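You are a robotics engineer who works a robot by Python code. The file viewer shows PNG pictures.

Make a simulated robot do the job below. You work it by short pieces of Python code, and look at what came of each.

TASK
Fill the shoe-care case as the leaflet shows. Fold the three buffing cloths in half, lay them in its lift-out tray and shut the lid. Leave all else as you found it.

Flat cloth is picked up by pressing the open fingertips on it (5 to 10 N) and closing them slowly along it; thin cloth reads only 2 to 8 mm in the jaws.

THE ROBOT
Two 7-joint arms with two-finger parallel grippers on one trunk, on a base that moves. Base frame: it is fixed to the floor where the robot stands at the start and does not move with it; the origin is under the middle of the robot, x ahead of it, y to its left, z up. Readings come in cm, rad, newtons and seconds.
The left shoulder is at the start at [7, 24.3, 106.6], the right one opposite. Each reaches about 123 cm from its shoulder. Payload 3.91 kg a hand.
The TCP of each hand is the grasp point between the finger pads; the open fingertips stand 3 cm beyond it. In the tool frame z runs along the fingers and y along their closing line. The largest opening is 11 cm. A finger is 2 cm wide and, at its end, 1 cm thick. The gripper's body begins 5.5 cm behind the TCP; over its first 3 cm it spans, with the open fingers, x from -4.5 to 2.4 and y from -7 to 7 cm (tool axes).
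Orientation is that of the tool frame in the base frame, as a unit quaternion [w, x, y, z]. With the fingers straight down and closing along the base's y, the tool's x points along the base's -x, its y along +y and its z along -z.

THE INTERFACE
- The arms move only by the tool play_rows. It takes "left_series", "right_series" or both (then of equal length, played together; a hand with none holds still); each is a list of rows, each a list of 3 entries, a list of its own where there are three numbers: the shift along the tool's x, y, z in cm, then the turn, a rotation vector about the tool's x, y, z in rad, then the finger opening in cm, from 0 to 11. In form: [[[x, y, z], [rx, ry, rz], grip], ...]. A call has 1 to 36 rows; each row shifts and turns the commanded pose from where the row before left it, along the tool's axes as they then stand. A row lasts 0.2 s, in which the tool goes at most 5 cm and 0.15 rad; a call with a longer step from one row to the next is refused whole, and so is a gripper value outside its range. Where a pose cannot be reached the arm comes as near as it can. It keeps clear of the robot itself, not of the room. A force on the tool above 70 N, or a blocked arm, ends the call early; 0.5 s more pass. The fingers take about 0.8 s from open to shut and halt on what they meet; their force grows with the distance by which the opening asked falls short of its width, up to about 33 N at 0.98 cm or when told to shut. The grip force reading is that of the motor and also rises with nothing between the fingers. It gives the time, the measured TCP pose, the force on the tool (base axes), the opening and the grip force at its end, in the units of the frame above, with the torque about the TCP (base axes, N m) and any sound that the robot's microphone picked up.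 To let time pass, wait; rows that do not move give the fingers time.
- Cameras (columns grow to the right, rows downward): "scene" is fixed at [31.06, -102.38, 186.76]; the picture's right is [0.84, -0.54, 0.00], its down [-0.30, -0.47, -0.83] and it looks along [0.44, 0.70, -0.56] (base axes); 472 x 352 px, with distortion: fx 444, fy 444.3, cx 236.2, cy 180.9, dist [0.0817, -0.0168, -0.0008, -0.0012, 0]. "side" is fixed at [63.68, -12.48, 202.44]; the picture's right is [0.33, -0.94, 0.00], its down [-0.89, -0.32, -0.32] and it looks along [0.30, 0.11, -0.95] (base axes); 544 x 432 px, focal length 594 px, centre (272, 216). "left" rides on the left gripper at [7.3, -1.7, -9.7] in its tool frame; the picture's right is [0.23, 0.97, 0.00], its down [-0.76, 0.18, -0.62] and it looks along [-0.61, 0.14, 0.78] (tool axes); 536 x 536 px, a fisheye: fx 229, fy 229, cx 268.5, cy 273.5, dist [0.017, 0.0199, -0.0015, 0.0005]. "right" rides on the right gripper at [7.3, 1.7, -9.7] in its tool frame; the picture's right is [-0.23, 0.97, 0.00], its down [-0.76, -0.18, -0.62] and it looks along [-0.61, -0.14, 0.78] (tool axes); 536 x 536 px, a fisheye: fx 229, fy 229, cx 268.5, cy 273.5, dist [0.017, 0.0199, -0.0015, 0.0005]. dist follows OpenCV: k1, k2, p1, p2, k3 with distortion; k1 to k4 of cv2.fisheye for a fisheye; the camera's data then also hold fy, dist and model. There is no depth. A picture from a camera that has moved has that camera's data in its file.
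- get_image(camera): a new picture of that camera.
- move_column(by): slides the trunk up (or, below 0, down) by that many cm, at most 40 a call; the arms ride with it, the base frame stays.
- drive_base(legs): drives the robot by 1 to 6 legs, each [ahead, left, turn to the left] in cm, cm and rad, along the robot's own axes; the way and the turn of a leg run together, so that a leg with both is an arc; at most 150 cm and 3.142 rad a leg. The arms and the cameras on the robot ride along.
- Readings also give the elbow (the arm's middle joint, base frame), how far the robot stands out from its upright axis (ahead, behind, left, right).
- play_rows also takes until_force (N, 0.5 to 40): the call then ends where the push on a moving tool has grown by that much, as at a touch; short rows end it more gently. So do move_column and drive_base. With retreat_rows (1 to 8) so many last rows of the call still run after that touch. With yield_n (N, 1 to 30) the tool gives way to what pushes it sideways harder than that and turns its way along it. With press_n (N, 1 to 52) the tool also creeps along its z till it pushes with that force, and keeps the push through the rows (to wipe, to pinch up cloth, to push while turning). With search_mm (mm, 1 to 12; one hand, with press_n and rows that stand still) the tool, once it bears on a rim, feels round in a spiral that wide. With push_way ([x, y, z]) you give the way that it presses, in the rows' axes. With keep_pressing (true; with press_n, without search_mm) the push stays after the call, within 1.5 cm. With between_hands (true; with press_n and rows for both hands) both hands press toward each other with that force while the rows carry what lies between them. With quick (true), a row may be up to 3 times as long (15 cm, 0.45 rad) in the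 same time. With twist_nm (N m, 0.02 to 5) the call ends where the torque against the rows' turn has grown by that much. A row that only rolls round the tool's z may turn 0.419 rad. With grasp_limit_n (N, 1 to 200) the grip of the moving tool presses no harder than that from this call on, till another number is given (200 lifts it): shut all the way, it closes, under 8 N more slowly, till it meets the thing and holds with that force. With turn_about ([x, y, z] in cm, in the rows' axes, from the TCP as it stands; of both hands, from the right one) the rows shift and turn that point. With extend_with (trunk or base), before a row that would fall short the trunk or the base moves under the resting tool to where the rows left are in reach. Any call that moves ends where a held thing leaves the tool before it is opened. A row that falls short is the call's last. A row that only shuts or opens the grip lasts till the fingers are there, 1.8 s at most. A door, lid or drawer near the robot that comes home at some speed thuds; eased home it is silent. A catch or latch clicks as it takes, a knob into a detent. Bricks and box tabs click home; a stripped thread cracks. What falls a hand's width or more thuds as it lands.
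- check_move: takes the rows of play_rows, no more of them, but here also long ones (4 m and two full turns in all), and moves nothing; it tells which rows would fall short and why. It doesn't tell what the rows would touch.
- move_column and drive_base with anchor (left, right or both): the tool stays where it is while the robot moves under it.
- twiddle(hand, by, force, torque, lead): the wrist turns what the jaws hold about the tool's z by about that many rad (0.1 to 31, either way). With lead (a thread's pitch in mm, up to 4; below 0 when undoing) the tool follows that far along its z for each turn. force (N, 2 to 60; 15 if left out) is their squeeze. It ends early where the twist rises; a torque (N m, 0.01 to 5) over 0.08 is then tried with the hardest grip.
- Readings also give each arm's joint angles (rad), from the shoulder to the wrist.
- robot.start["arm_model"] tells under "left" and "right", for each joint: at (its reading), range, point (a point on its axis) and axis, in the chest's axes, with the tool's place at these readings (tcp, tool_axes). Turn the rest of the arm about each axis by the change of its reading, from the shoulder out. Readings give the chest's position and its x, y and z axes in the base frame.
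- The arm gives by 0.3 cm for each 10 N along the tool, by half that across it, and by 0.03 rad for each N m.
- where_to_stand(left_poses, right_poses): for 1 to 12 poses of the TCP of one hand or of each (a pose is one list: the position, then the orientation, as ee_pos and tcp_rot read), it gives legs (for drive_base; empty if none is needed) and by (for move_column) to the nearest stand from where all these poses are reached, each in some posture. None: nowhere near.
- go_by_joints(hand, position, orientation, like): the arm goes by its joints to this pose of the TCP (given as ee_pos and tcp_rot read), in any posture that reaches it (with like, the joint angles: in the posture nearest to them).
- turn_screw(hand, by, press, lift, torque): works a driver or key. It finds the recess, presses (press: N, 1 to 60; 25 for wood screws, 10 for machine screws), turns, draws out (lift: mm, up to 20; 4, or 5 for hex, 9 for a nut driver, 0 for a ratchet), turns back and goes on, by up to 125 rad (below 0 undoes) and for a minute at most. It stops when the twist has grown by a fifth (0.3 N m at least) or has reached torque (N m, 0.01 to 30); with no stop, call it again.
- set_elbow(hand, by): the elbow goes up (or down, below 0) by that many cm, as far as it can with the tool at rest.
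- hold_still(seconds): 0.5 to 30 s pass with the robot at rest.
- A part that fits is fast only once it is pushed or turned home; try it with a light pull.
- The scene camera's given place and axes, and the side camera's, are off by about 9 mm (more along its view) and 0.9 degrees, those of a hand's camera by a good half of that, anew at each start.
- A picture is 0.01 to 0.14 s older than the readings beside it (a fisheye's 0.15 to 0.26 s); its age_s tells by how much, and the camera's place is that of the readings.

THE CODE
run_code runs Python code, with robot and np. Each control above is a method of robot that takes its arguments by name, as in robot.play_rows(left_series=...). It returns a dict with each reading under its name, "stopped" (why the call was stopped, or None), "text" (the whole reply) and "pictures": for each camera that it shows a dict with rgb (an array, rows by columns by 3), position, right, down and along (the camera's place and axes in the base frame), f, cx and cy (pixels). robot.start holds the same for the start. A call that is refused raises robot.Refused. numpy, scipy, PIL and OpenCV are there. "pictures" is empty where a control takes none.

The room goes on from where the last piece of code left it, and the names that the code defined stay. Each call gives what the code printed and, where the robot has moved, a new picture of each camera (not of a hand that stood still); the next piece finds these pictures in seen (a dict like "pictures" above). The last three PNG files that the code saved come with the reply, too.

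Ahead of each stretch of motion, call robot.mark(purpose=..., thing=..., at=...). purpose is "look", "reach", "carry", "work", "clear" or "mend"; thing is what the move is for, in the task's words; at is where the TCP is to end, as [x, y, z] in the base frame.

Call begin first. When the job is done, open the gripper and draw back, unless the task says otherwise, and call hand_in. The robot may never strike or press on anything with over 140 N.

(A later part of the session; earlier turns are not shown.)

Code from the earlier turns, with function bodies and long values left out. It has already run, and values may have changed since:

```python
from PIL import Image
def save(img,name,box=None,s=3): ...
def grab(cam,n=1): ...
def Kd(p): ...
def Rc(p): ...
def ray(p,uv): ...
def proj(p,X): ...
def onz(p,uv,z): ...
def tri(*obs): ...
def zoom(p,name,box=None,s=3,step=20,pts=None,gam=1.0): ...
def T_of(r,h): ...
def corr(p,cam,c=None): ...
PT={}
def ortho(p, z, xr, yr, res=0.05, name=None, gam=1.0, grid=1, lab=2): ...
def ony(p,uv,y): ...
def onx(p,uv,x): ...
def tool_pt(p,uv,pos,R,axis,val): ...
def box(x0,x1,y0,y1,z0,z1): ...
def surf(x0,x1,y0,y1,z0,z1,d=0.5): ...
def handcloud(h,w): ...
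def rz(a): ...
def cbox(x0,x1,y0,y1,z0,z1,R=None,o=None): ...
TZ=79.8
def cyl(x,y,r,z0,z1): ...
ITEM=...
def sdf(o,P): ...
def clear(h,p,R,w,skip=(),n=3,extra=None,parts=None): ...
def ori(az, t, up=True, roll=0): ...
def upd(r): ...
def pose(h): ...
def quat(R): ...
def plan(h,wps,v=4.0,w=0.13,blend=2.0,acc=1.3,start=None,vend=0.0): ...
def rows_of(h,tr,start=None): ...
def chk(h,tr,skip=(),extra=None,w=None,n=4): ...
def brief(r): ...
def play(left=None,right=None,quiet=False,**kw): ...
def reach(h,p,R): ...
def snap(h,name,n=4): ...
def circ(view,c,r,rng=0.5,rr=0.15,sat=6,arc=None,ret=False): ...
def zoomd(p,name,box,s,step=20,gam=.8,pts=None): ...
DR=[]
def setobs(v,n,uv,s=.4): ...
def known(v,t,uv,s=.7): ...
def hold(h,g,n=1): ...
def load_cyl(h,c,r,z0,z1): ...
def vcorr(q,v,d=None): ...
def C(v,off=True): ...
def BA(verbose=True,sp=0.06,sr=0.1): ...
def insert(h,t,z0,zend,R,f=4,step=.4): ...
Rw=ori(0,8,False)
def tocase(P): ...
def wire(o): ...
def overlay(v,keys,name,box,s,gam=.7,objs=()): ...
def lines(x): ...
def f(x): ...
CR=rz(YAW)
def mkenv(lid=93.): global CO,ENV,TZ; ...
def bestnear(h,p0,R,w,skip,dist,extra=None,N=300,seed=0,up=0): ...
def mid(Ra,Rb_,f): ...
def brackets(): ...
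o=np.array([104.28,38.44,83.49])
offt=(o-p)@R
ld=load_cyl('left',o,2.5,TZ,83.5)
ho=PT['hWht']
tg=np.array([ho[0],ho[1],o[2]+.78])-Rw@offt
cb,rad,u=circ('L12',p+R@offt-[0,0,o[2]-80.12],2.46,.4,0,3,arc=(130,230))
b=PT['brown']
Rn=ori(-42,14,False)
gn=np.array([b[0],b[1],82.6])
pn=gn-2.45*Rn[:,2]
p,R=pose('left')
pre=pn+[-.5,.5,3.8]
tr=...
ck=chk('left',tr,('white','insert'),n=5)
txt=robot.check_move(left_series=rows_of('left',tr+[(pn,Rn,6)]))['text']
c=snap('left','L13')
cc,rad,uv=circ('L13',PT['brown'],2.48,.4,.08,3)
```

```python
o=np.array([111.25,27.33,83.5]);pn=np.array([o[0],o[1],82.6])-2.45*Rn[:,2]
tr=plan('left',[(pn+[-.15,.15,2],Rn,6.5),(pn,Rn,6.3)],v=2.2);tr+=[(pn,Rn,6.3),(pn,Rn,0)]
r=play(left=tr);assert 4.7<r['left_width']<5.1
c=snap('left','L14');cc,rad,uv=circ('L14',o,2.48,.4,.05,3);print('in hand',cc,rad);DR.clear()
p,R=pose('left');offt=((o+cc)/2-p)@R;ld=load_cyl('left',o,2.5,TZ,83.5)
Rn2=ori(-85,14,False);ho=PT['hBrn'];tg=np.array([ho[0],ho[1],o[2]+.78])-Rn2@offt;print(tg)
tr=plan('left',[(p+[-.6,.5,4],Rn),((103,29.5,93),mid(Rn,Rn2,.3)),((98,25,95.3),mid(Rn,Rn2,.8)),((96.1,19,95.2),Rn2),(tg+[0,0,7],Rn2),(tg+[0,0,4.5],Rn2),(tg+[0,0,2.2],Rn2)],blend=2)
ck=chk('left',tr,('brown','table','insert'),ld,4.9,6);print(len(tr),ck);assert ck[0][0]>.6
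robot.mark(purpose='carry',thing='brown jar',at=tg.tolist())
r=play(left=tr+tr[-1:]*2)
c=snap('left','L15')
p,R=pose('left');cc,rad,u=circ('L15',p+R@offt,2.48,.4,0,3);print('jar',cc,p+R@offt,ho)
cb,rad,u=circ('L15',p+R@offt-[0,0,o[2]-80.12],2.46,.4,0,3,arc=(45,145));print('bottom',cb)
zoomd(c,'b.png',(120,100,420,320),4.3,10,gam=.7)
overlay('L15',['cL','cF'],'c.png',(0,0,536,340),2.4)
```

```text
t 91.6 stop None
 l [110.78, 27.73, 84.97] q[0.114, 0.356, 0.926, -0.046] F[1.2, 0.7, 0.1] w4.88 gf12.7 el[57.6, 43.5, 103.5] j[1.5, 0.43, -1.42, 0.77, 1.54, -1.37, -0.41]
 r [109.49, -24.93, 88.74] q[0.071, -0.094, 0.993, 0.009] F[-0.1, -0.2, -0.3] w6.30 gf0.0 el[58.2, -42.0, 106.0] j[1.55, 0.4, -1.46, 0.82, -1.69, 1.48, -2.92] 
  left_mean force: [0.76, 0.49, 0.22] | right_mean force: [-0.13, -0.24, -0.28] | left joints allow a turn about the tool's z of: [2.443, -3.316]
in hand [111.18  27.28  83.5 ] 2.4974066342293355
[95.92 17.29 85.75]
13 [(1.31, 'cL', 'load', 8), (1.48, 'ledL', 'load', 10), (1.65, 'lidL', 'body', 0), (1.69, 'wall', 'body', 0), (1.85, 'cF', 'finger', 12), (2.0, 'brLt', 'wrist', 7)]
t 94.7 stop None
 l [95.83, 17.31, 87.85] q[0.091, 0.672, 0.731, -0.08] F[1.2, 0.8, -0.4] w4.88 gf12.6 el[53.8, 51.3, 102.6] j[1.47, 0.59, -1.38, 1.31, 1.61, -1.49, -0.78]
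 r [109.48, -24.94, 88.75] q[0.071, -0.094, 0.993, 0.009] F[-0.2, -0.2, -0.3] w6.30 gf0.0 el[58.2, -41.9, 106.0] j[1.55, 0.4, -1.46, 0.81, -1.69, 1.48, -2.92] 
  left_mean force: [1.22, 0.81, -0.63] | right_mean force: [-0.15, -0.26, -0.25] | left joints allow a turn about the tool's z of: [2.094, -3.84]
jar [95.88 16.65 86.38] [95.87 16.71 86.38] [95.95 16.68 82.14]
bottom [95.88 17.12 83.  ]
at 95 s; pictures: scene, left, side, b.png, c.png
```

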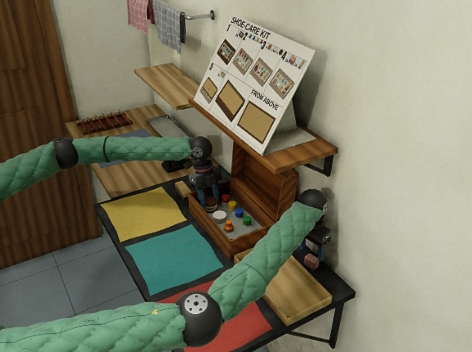

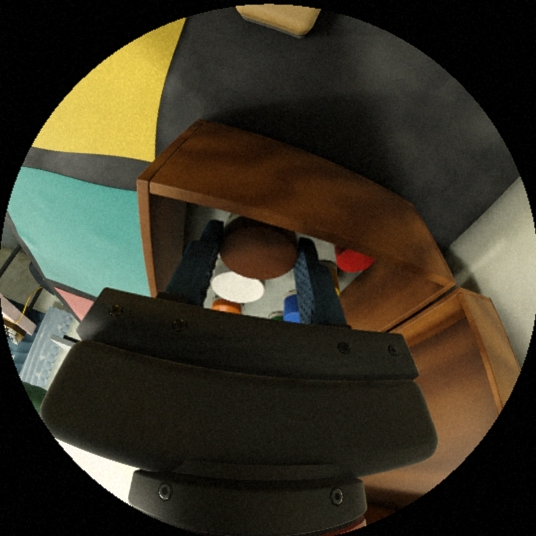

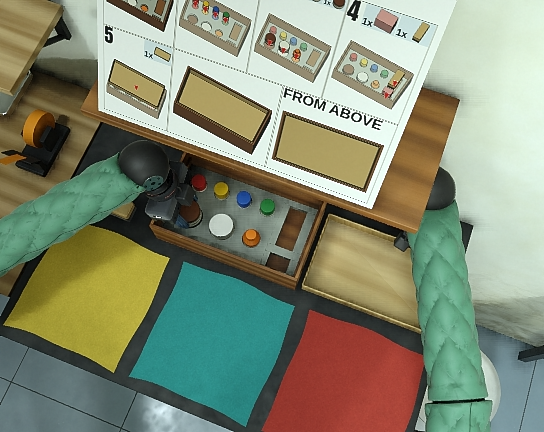

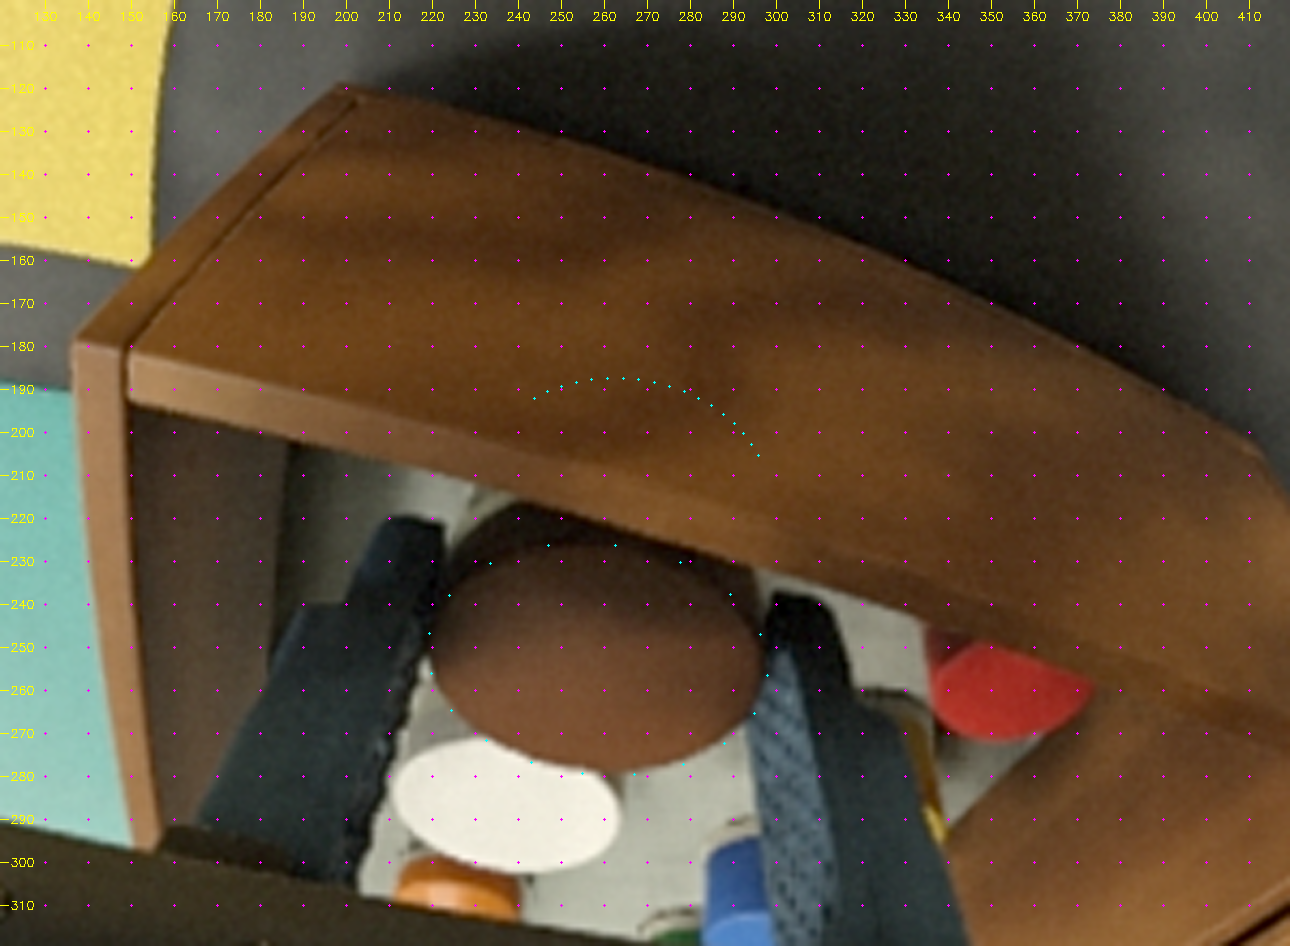

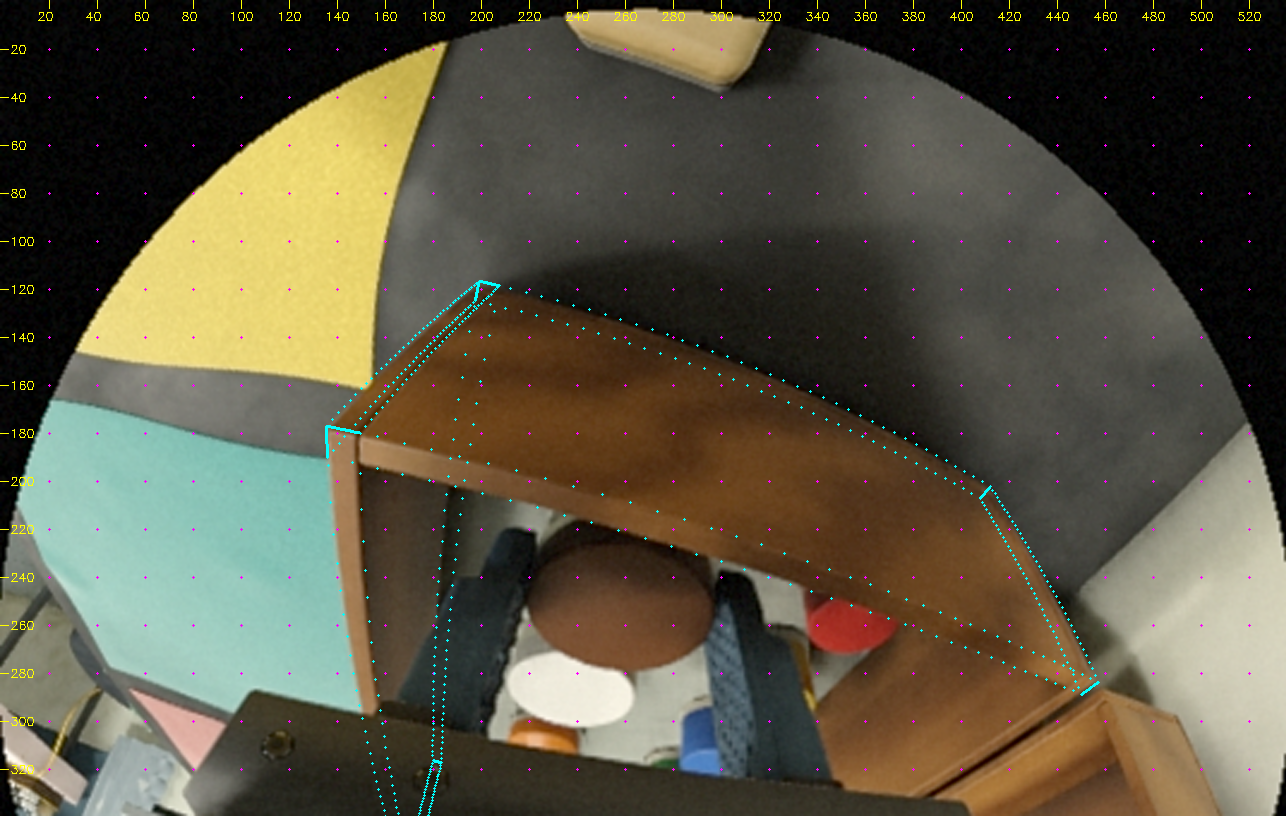

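```python
p,R=pose('left')
r=insert('left',p[:2]+[.07,0],p[2],85.72,Rn2)
ITEM['brown']=cyl(95.95,16.68,2.5,TZ,84.3)
c=snap('right','R13')
zoom(c,'a.png',(220,170,330,270),9,10,gam=.7)
ortho(C('D2'),83.0,(88,98),(26,41),0.02,'b.png',.8)
ortho(C('L10'),83.0,(88,98),(26,41),0.02,'c.png',.8)
```

```text
t 97.1 stop stopped in row 8 (left hand): the force on the tool changed by as much as was asked; the commanded pose now lies on the row's line, as far along as the tool got
 l [95.89, 17.36, 85.77] q[0.09, 0.671, 0.731, -0.082] F[1.3, 0.8, -0.6] w4.88 gf12.6 el[53.8, 51.3, 101.9] j[1.46, 0.59, -1.4, 1.31, 1.61, -1.47, -0.78]
 r [109.41, -24.98, 88.72] q[0.071, -0.094, 0.993, 0.009] F[-0.5, -0.2, -0.5] w6.30 gf0.1 el[58.2, -42.1, 106.0] j[1.55, 0.4, -1.46, 0.82, -1.69, 1.48, -2.92] 
  left joints allow a turn about the tool's z of: [2.094, -3.84] | stopped in row 8 (left hand): the force on the tool changed by as much as was asked; the commanded pose now lies on the row's line, as far along as the tool got
at 97 s; pictures: scene, left, side, a.png, b.png, c.png
```

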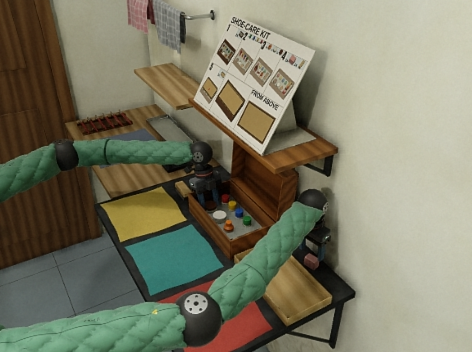

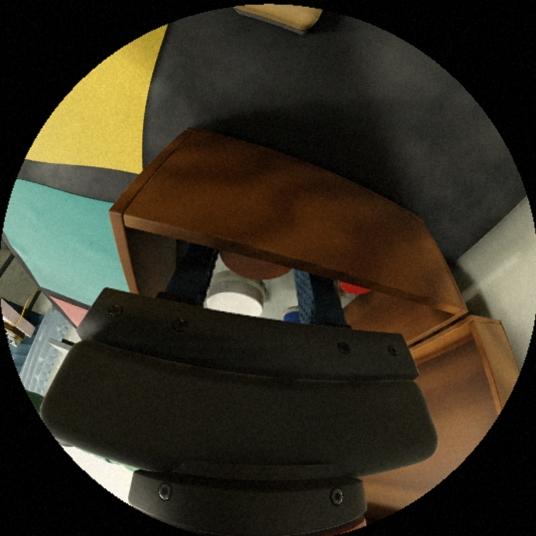

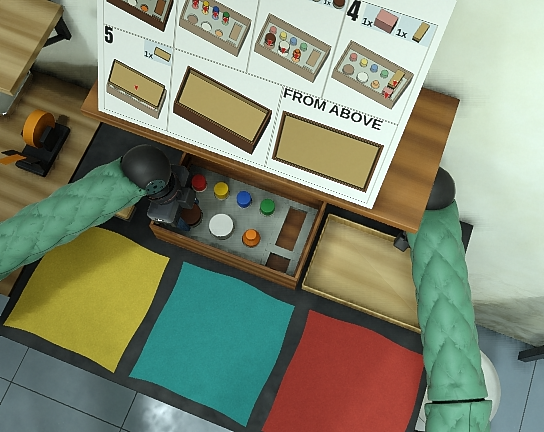

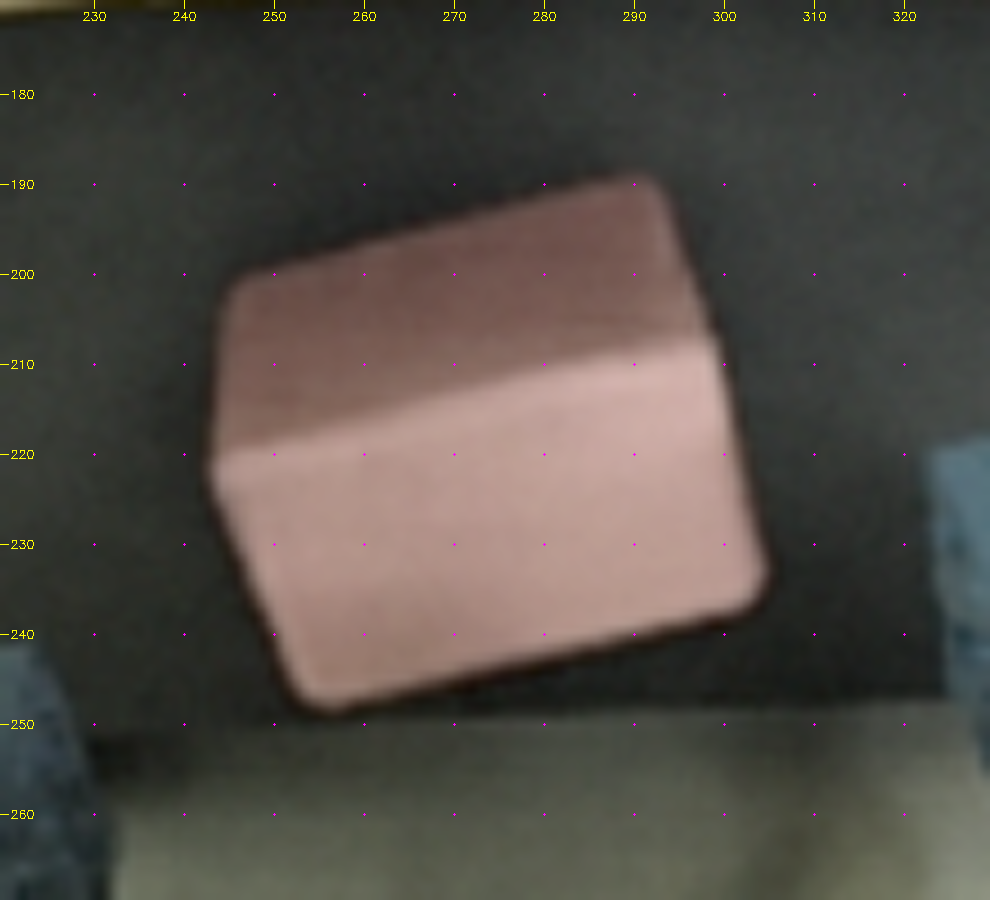

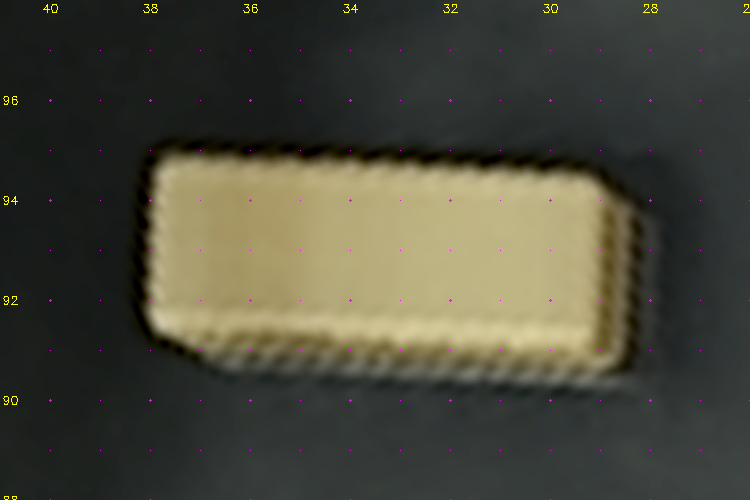

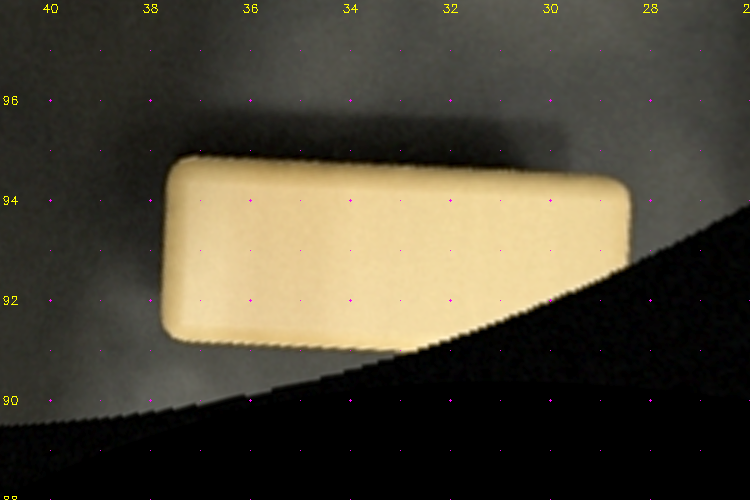

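```python
c=C('R13')
bf=onz(c,[(244.8,200.3),(292.7,187.8)],80.15);print('bottom front',bf)
for z in(82.8,83.0,83.2):
    q=onz(c,[(242.3,220.5),(299.3,206.3),(305.5,236.3),(252.5,249.7)],z);print(z,q[:,:2].tolist(),q.mean(0),np.linalg.norm(q[0]-q[1]),np.linalg.norm(q[1]-q[2]))
```

```text
bottom front [[109.54 -27.13  80.15]
 [108.63 -23.14  80.15]]
82.8 [[109.83589871830013, -27.24015414343423], [108.88009284341997, -22.985384070475277], [111.68780965132811, -22.367773789007607], [112.78734980680937, -26.735479264869227]] [110.8  -24.83  82.8 ] 4.360806490111954 2.8748419318606766
83.0 [[109.70661116903716, -27.21547716520405], [108.76396499835562, -23.019287518527058], [111.53302466506321, -22.41018060456083], [112.61742615736931, -26.717750739554994]] [110.66 -24.84  83.  ] 4.300766135699516 2.835260600090972
83.2 [[109.57732361977418, -27.19080018697387], [108.64783715329126, -23.053190966578835], [111.3782396787983, -22.452587420114046], [112.44750250792924, -26.70002221424076]] [110.51 -24.85  83.2 ] 4.240725781287079 2.795679268321253
at 97 s; pictures: none, as the robot has not moved
```

```python
ITEM['pink']=cbox(-1.4,1.4,-2.1,2.1,TZ,83.25,rz(np.radians(12.8)),np.array([110.48,-24.85,0]))
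ITEM['brush']=cbox(-1.8,1.8,-4.5,4.5,TZ,83.5,rz(-.046),np.array([92.88,33.22,0]))
Rk=ori(12,8,False);gk=np.array([110.48,-24.85,82.45]);pkk=gk-2.55*Rk[:,2];print(pkk,clear('right',pkk,Rk,5.8,('pink',)))
Rbr=ori(-92.6,0,False);pbr=np.array([92.88,33.22,85.0])
p,R=pose('left');pre=pbr+[0,0,4.2]
trl=plan('left',[(p+[0,.3,4],R,5.8),((95.3,18.5,94),R,5.8),((93.3,27,94),Rbr,5.8),(pre+[0,-.5,2.5],Rbr,5.8),(pre,Rbr,5.8)],blend=2.5,start=(p,R,5.7))
ck=chk('left',trl,('brown','insert'),n=5);print(len(trl),ck);assert ck[0][0]>.6
trr=plan('right',[(pkk+[-.2,0,2],Rk,6),(pkk,Rk,5.8)],v=2)
print(robot.check_move(right_series=rows_of('right',trr))['text'])
robot.mark(purpose='clear',thing='brown jar',at=(p+[0,0,4]).tolist())
play(left=hold('left',5.7,2),quiet=True)
robot.mark(purpose='reach',thing='pink block',at=pkk.tolist())
trr=hold('right',6.2,len(trl)-len(trr))+trr
r=play(left=trl,right=trr+[(pkk,Rk,5.8),(pkk,Rk,0)],grasp_limit_n=9)
c=snap('right','R14');zoom(c,'a.png',(210,190,340,310),8,10,gam=.7)
c=snap('left','L16');ortho(c,83.5,(88,98),(26,41),0.015,'c.png',.8)
```

```text
[110.13 -24.92  84.98] [(0.91, 'wall', 'body'), (1.77, 'table', 'finger'), (2.79, 'tray', 'finger')]
10 [(1.27, 'cF', 'finger', 1), (1.8, 'cL', 'finger', 0), (1.85, 'ledL', 'finger', 0), (2.1, 'red', 'finger', 1), (2.95, 'brush', 'finger', 9)]
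every row is in reach
t 102.1 stop None
 l [92.85, 33.23, 89.07] q[-0.001, 0.722, 0.692, -0.001] F[0.1, 0.3, 0.0] w5.71 gf0.0 el[48.8, 58.79, 105.5] j[1.53, 0.76, -1.45, 1.38, 1.52, -1.64, -1.0]
 r [110.15, -24.8, 85.03] q[0.068, -0.104, 0.992, 0.008] F[0.2, 0.6, 1.4] w4.12 gf6.3 el[58.6, -40.6, 104.5] j[1.52, 0.38, -1.46, 0.76, -1.69, 1.44, -2.97] 
  left_mean force: [0.04, 0.23, 0.06] | right_mean force: [-0.17, -0.14, 0.17] | left joints allow a turn about the tool's z of: [1.92, -4.014] | right joints allow a turn about the tool's z of: [5.934, 0.0]
at 102 s; pictures: scene, right, left, side, a.png, c.png
```

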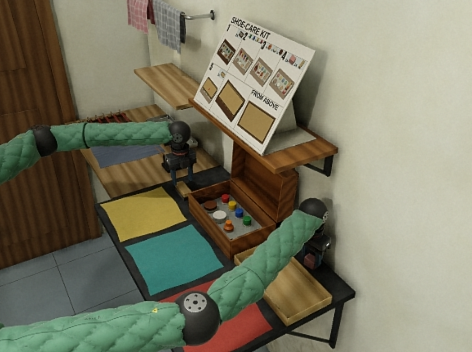

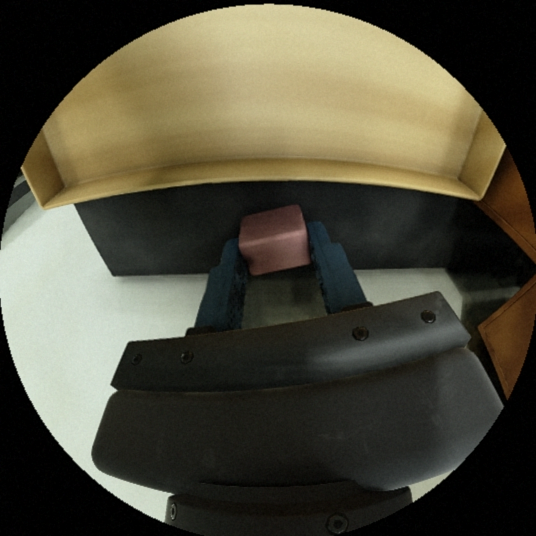

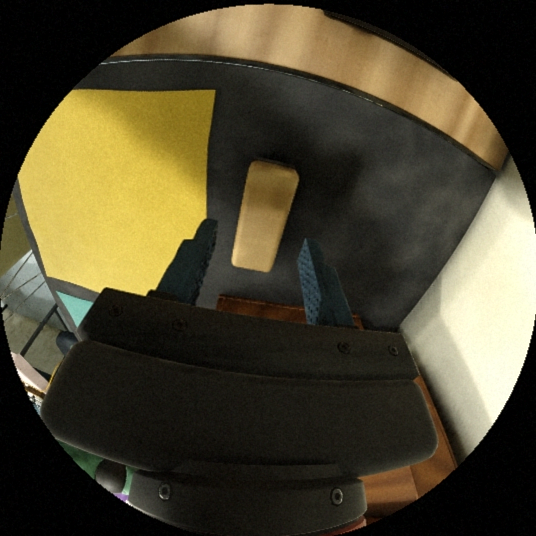

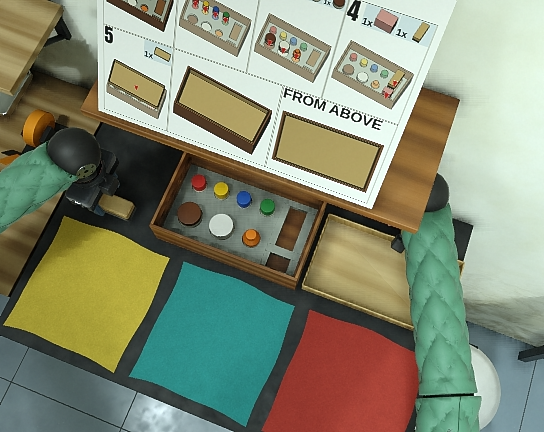

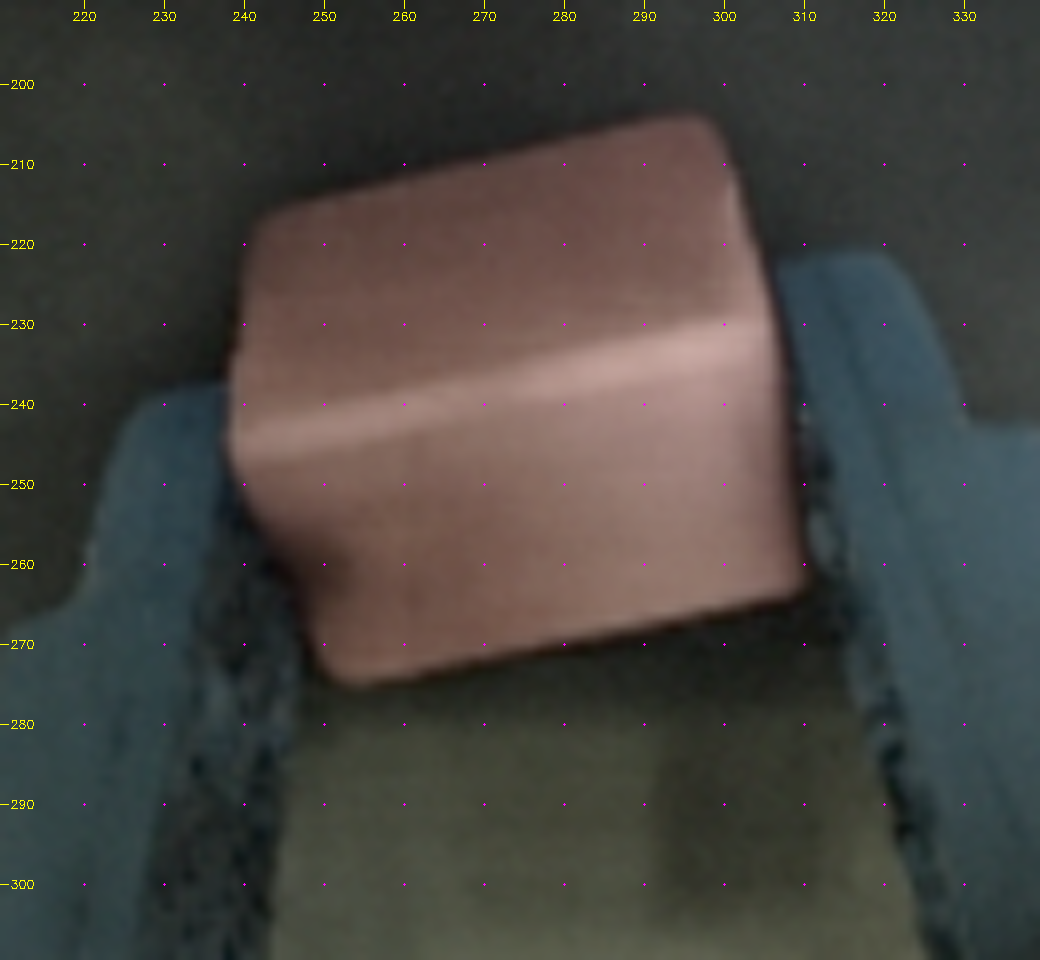

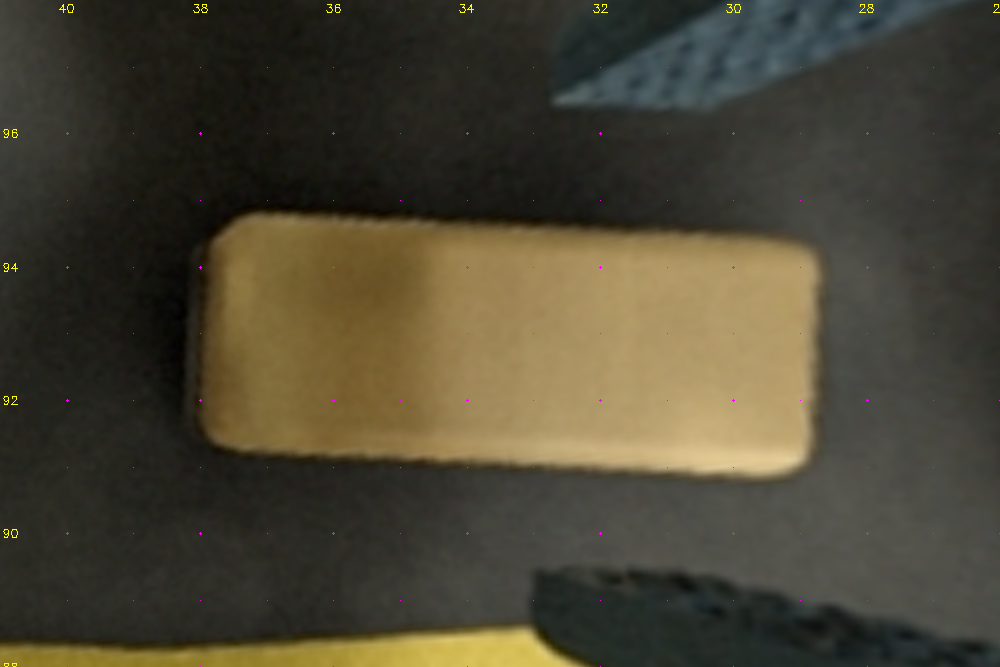

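```python
c=C('R14');p,R=pose('right')
q=onz(c,[(238,245),(307,230.5),(311,263),(250,276.5)],83.25);bf=onz(c,[(241,216.5),(299,202)],80.2)
u=np.array([np.cos(np.radians(12)),np.sin(np.radians(12)),0])
print(q.mean(0),bf.mean(0)+1.4*u,'yaw',np.degrees(np.arctan2(-(q[1]-q[0]+q[2]-q[3])[0],(q[1]-q[0]+q[2]-q[3])[1])))
o=(q.mean(0)+bf.mean(0)+1.4*u)/2;o[2]=83.25;offt=(o-p)@R;print(offt)
def slot(v,z=82.14):
    return ortho(C(v),z,(89,107),(-10,1),0.0125,None,.7)
Image.fromarray(np.hstack([slot('L4'),slot('L12')])[:, :]).save('a.png')
B=surf(-1.4,1.4,-2.1,2.1,-3.1,0)@rz(np.radians(12)).T+o;ld=np.c_[(B-p)@R,np.zeros(len(B))]
Rk2=ori(-1.6,8,False);tg=np.array([92.62,-4.1,83.25+.75])-Rk2@offt;print(tg,clear('right',tg,Rk2,4.55,('pink','insert'),4))
tr=plan('right',[(p+[-.6,0,4],R),((102,-20,93.5),mid(R,Rk2,.5)),((96,-12,95.3),Rk2),((93,-5.5,95.2),Rk2),(tg+[0,.15,7],Rk2),(tg+[0,.1,4.5],Rk2),(tg+[0,0,2.2],Rk2)],blend=2)
ck=chk('right',tr,('pink','table','insert'),ld,4.15,6);print(len(tr),ck);assert ck[0][0]>.3
robot.mark(purpose='carry',thing='pink block',at=tg.tolist())
r=play(right=tr+tr[-1:]*2)
c=snap('right','R15');zoom(c,'b.png',(170,130,400,330),5.5,10,gam=.7)
```

```text
[110.52 -24.79  83.25] [110.45 -24.75  80.2 ] yaw 13.169000157409673
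[-0.09 -0.04  1.81]
[92.28 -4.05 85.78] [(0.35, 'ledR', 'finger'), (0.98, 'cR', 'finger'), (1.31, 'cF', 'finger'), (2.43, 'orange', 'finger')]
13 [(1.0, 'ledR', 'finger', 12), (1.03, 'wall', 'body', 0), (1.13, 'cR', 'finger', 12), (1.46, 'cR', 'load', 8), (1.63, 'cF', 'finger', 12), (1.71, 'cF', 'load', 10)]
t 105.4 stop None
 l [92.88, 33.24, 89.12] q[-0.001, 0.722, 0.692, -0.001] F[0.1, 0.4, 0.1] w5.71 gf0.1 el[48.8, 58.7, 105.5] j[1.53, 0.76, -1.45, 1.38, 1.52, -1.64, -1.0]
 r [92.23, -4.09, 87.85] q[0.072, 0.015, 0.997, -0.002] F[0.0, -0.2, -0.6] w4.12 gf6.4 el[57.6, -43.6, 105.1] j[1.53, 0.44, -1.49, 1.42, -1.75, 1.54, -2.13] 
  left_mean force: [0.13, 0.28, 0.1] | right_mean force: [-0.06, -0.06, -0.69] | right joints allow a turn about the tool's z of: [5.411, -0.873]
at 105 s; pictures: scene, right, side, a.png, b.png
```

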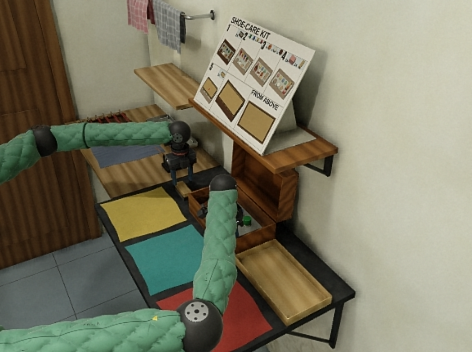

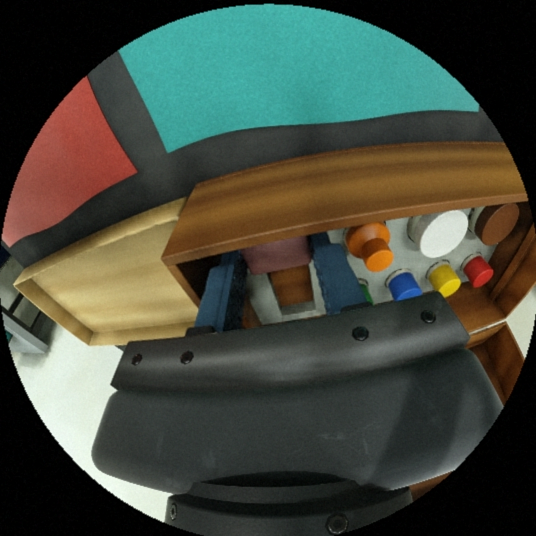

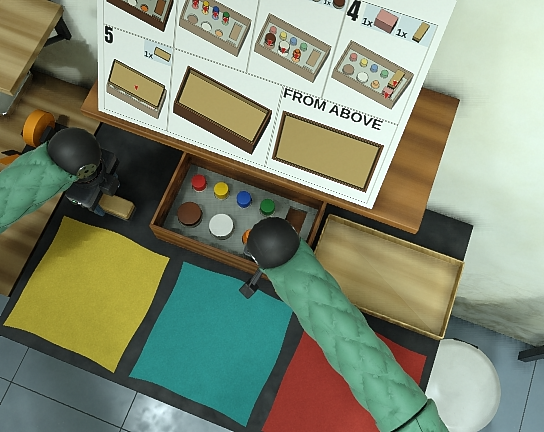

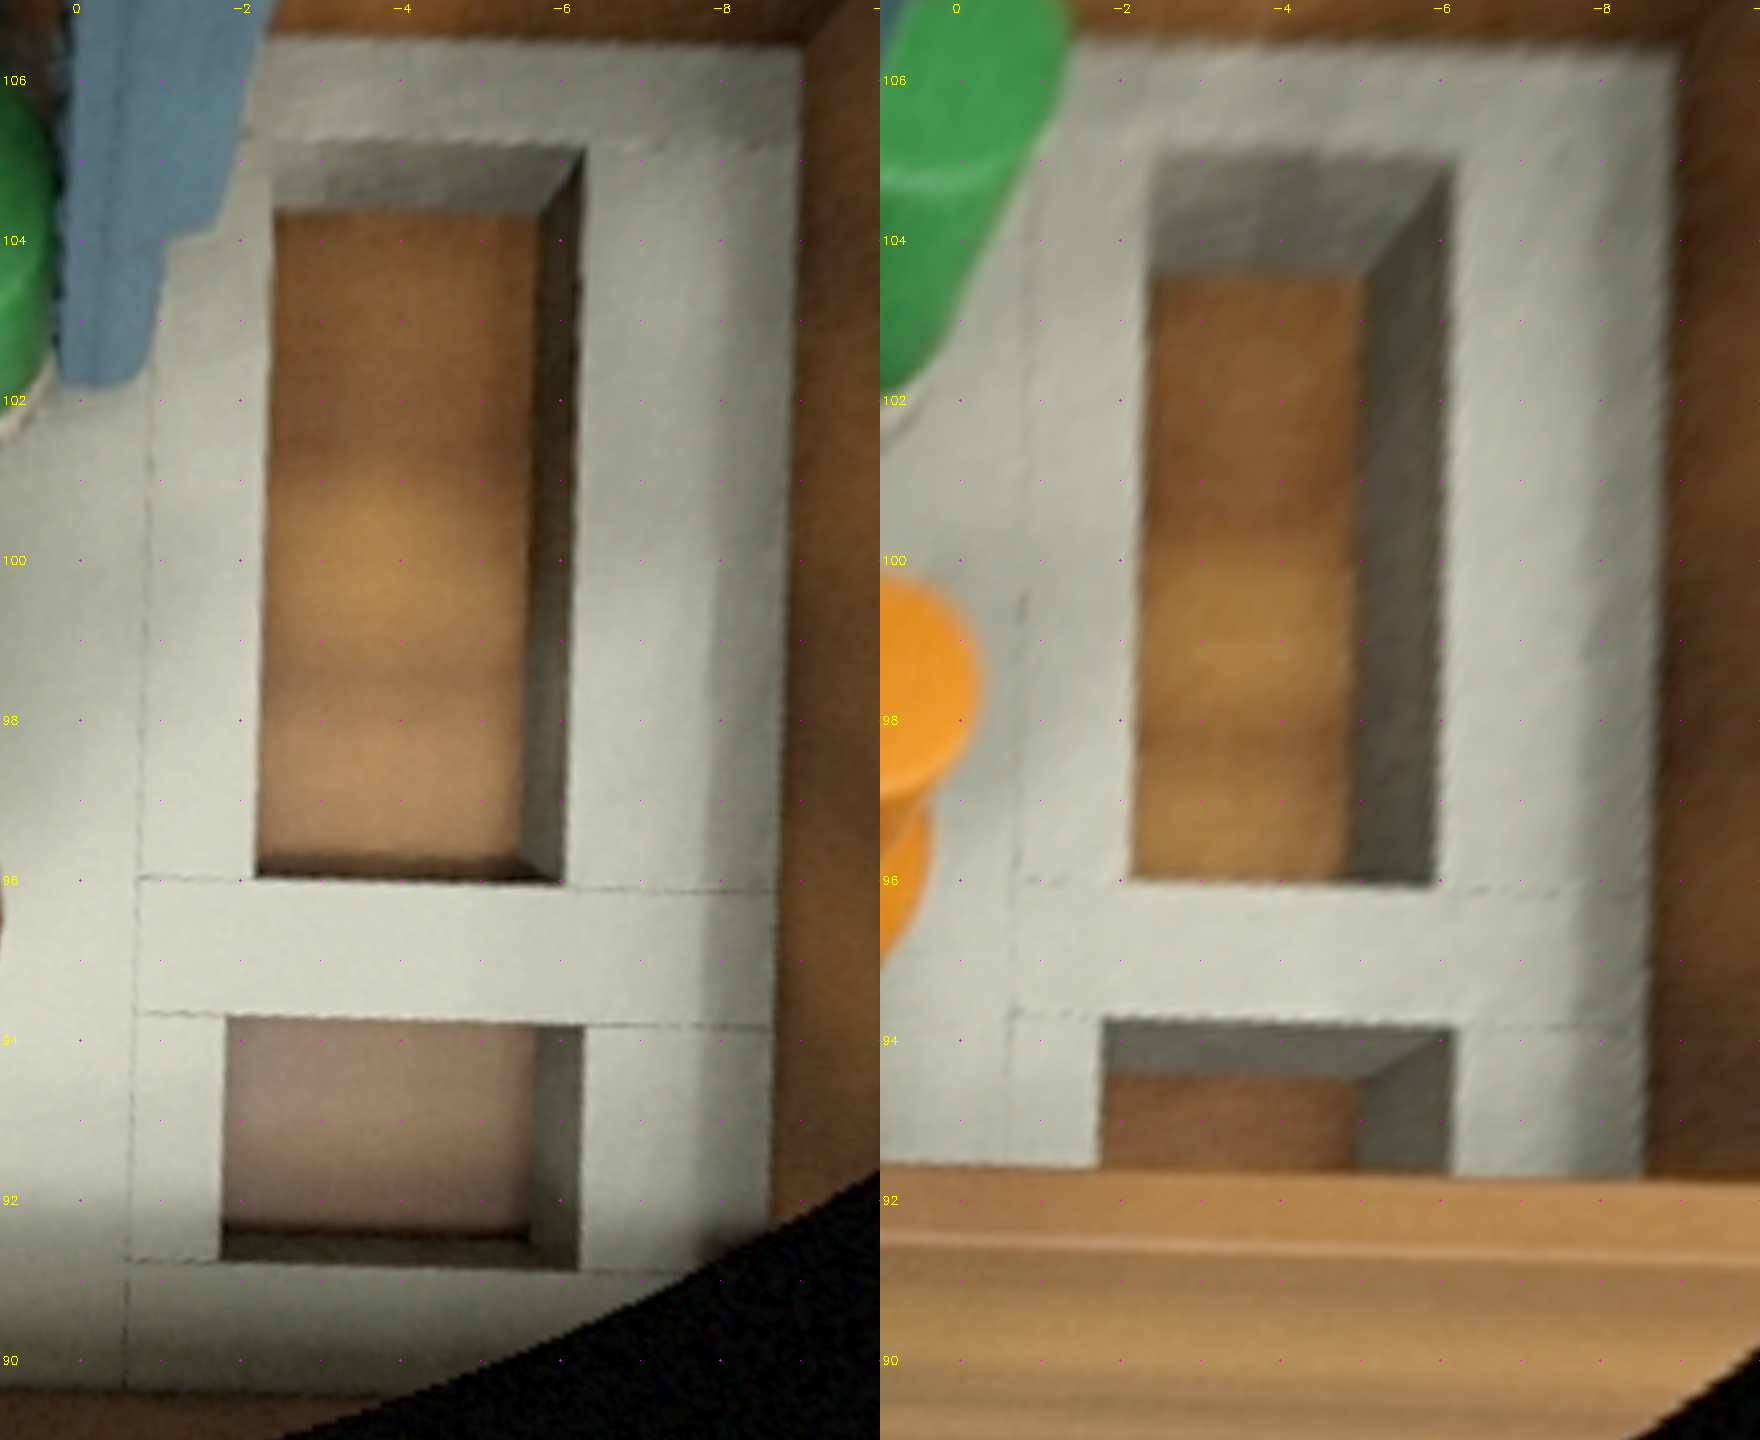

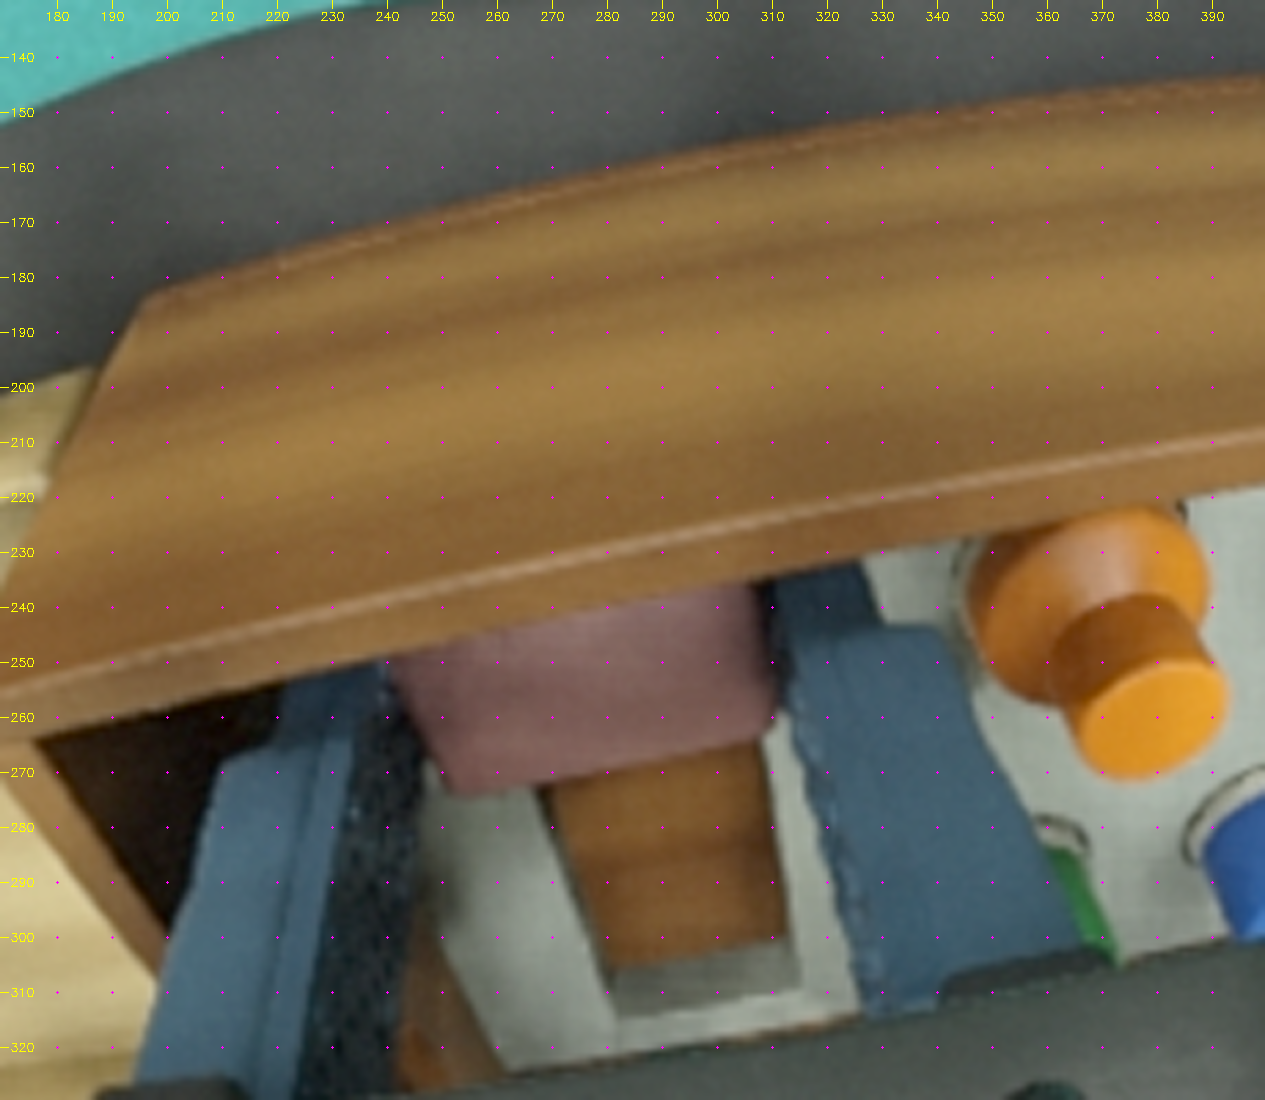

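```python
c=C('R15');p,R=pose('right')
print(onz(c,[(281.5,314.8),(315,309),(262.5,324.5)],82.14))
q=onz(c,[(311,262.5),(250.3,275.3)],(p+R@offt)[2]);print(q,q.mean(0)-[1.4,-.04,0],p+R@offt)
r=insert('right',p[:2]+[.17,.11],p[2],85.75,Rk2,f=3.5)
```

```text
[[105.19  -6.33  82.14]
 [105.29  -2.46  82.14]
 [106.59  -9.    82.14]]
[[93.88 -2.15 86.07]
 [93.88 -6.22 86.07]] [92.48 -4.15 86.07] [92.58 -4.15 86.07]
t 107.4 stop stopped in row 8 (right hand): the force on the tool changed by as much as was asked; the commanded pose now lies on the row's line, as far along as the tool got
 l [92.91, 33.23, 89.08] q[-0.001, 0.722, 0.692, -0.001] F[0.1, 0.2, 0.1] w5.71 gf0.1 el[48.8, 58.7, 105.5] j[1.53, 0.76, -1.45, 1.38, 1.52, -1.64, -1.0]
 r [92.36, -4.01, 85.83] q[0.072, 0.014, 0.997, -0.002] F[1.0, 0.6, 1.3] w4.09 gf5.9 el[57.6, -43.5, 104.2] j[1.51, 0.43, -1.5, 1.42, -1.76, 1.52, -2.13] 
  right joints allow a turn about the tool's z of: [5.411, -0.698] | stopped in row 8 (right hand): the force on the tool changed by as much as was asked; the commanded pose now lies on the row's line, as far along as the tool got
at 107 s; pictures: scene, right, side
```

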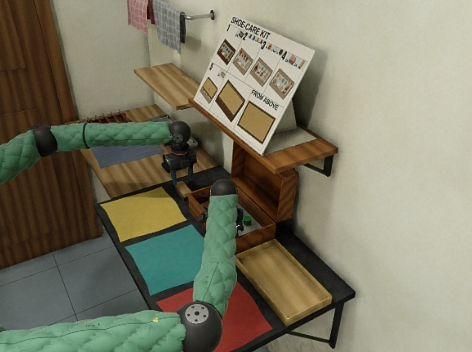

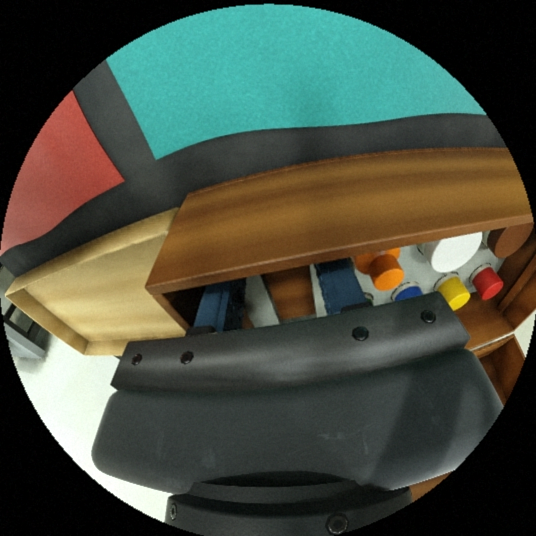

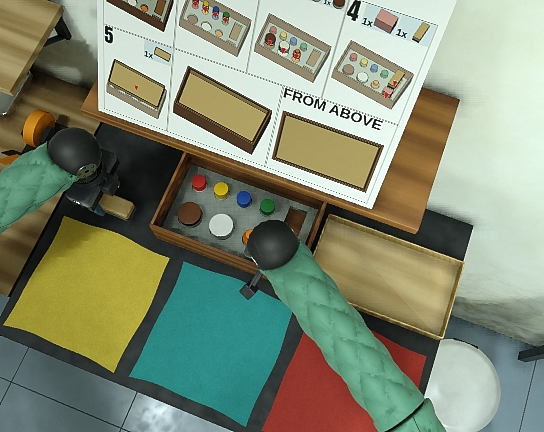

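```python
ITEM['pink']=cbox(-1.4,1.4,-2.1,2.1,TZ,84.05,CR,np.array([92.7,-4.03,0]))
Rt=ori(-2.2,0,False)
p,R=pose('right');pre=np.array([97.0,-40.1,89.0])
trr=plan('right',[(p+[0,.05,2.2],R,4.55),(p+[0,.25,5],R,4.55),((93,-6,93.8),R,4.4),((95,-15,93.8),R,4),((96.8,-37,91.5),Rt,3.2),(pre,Rt,3.2)],blend=2,start=(p,R,4.55))
ck=chk('right',trr,('pink','insert'),w=4.55,n=5);print(len(trr),ck);assert ck[0][0]>.25
pbr=np.array([92.88,33.23,85.1])
trl=plan('left',[(pbr+[0,0,2],Rbr,5.6),(pbr,Rbr,5.3)],v=2)
robot.mark(purpose='clear',thing='pink block',at=(p+[0,0,5]).tolist())
play(right=hold('right',4.55,2),quiet=True)
robot.mark(purpose='reach',thing='brush',at=pbr.tolist())
trl=hold('left',5.8,len(trr)-len(trl))+trl
r=play(right=trr,left=trl+[(pbr,Rbr,5.3),(pbr,Rbr,0)],grasp_limit_n=14)
c=snap('left','L17');ortho(c,83.5,(88,98),(26,41),0.015,'c.png',.8)
c=snap('right','R16');snap('side','D3');zoom(c,'a.png',(100,0,536,340),3,20,gam=.8)
```

```text
15 [(0.5, 'ledR', 'finger', 0), (0.94, 'cR', 'finger', 2), (1.54, 'cF', 'finger', 0), (2.38, 'orange', 'finger', 0), (2.96, 'orangecap', 'finger', 0)]
t 113.9 stop None
 l [92.86, 33.19, 85.12] q[-0.001, 0.722, 0.692, -0.001] F[0.4, 0.3, 0.1] w3.53 gf12.6 el[48.7, 58.7, 103.5] j[1.48, 0.76, -1.45, 1.37, 1.49, -1.6, -1.0]
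 r [97.16, -40.19, 88.85] q[0.001, 0.017, 1.0, 0.003] F[-0.2, -0.2, -0.3] w3.20 gf0.0 el[49.2, -58.2, 105.6] j[1.53, 0.74, -1.45, 1.19, -1.64, 1.63, -2.67] 
  left_mean force: [0.3, 0.32, 0.12] | right_mean force: [-0.09, -0.07, -0.24] | left joints allow a turn about the tool's z of: [1.92, -4.014] | right joints allow a turn about the tool's z of: [5.585, -0.175]
at 114 s; pictures: scene, right, left, side, c.png, a.png
```

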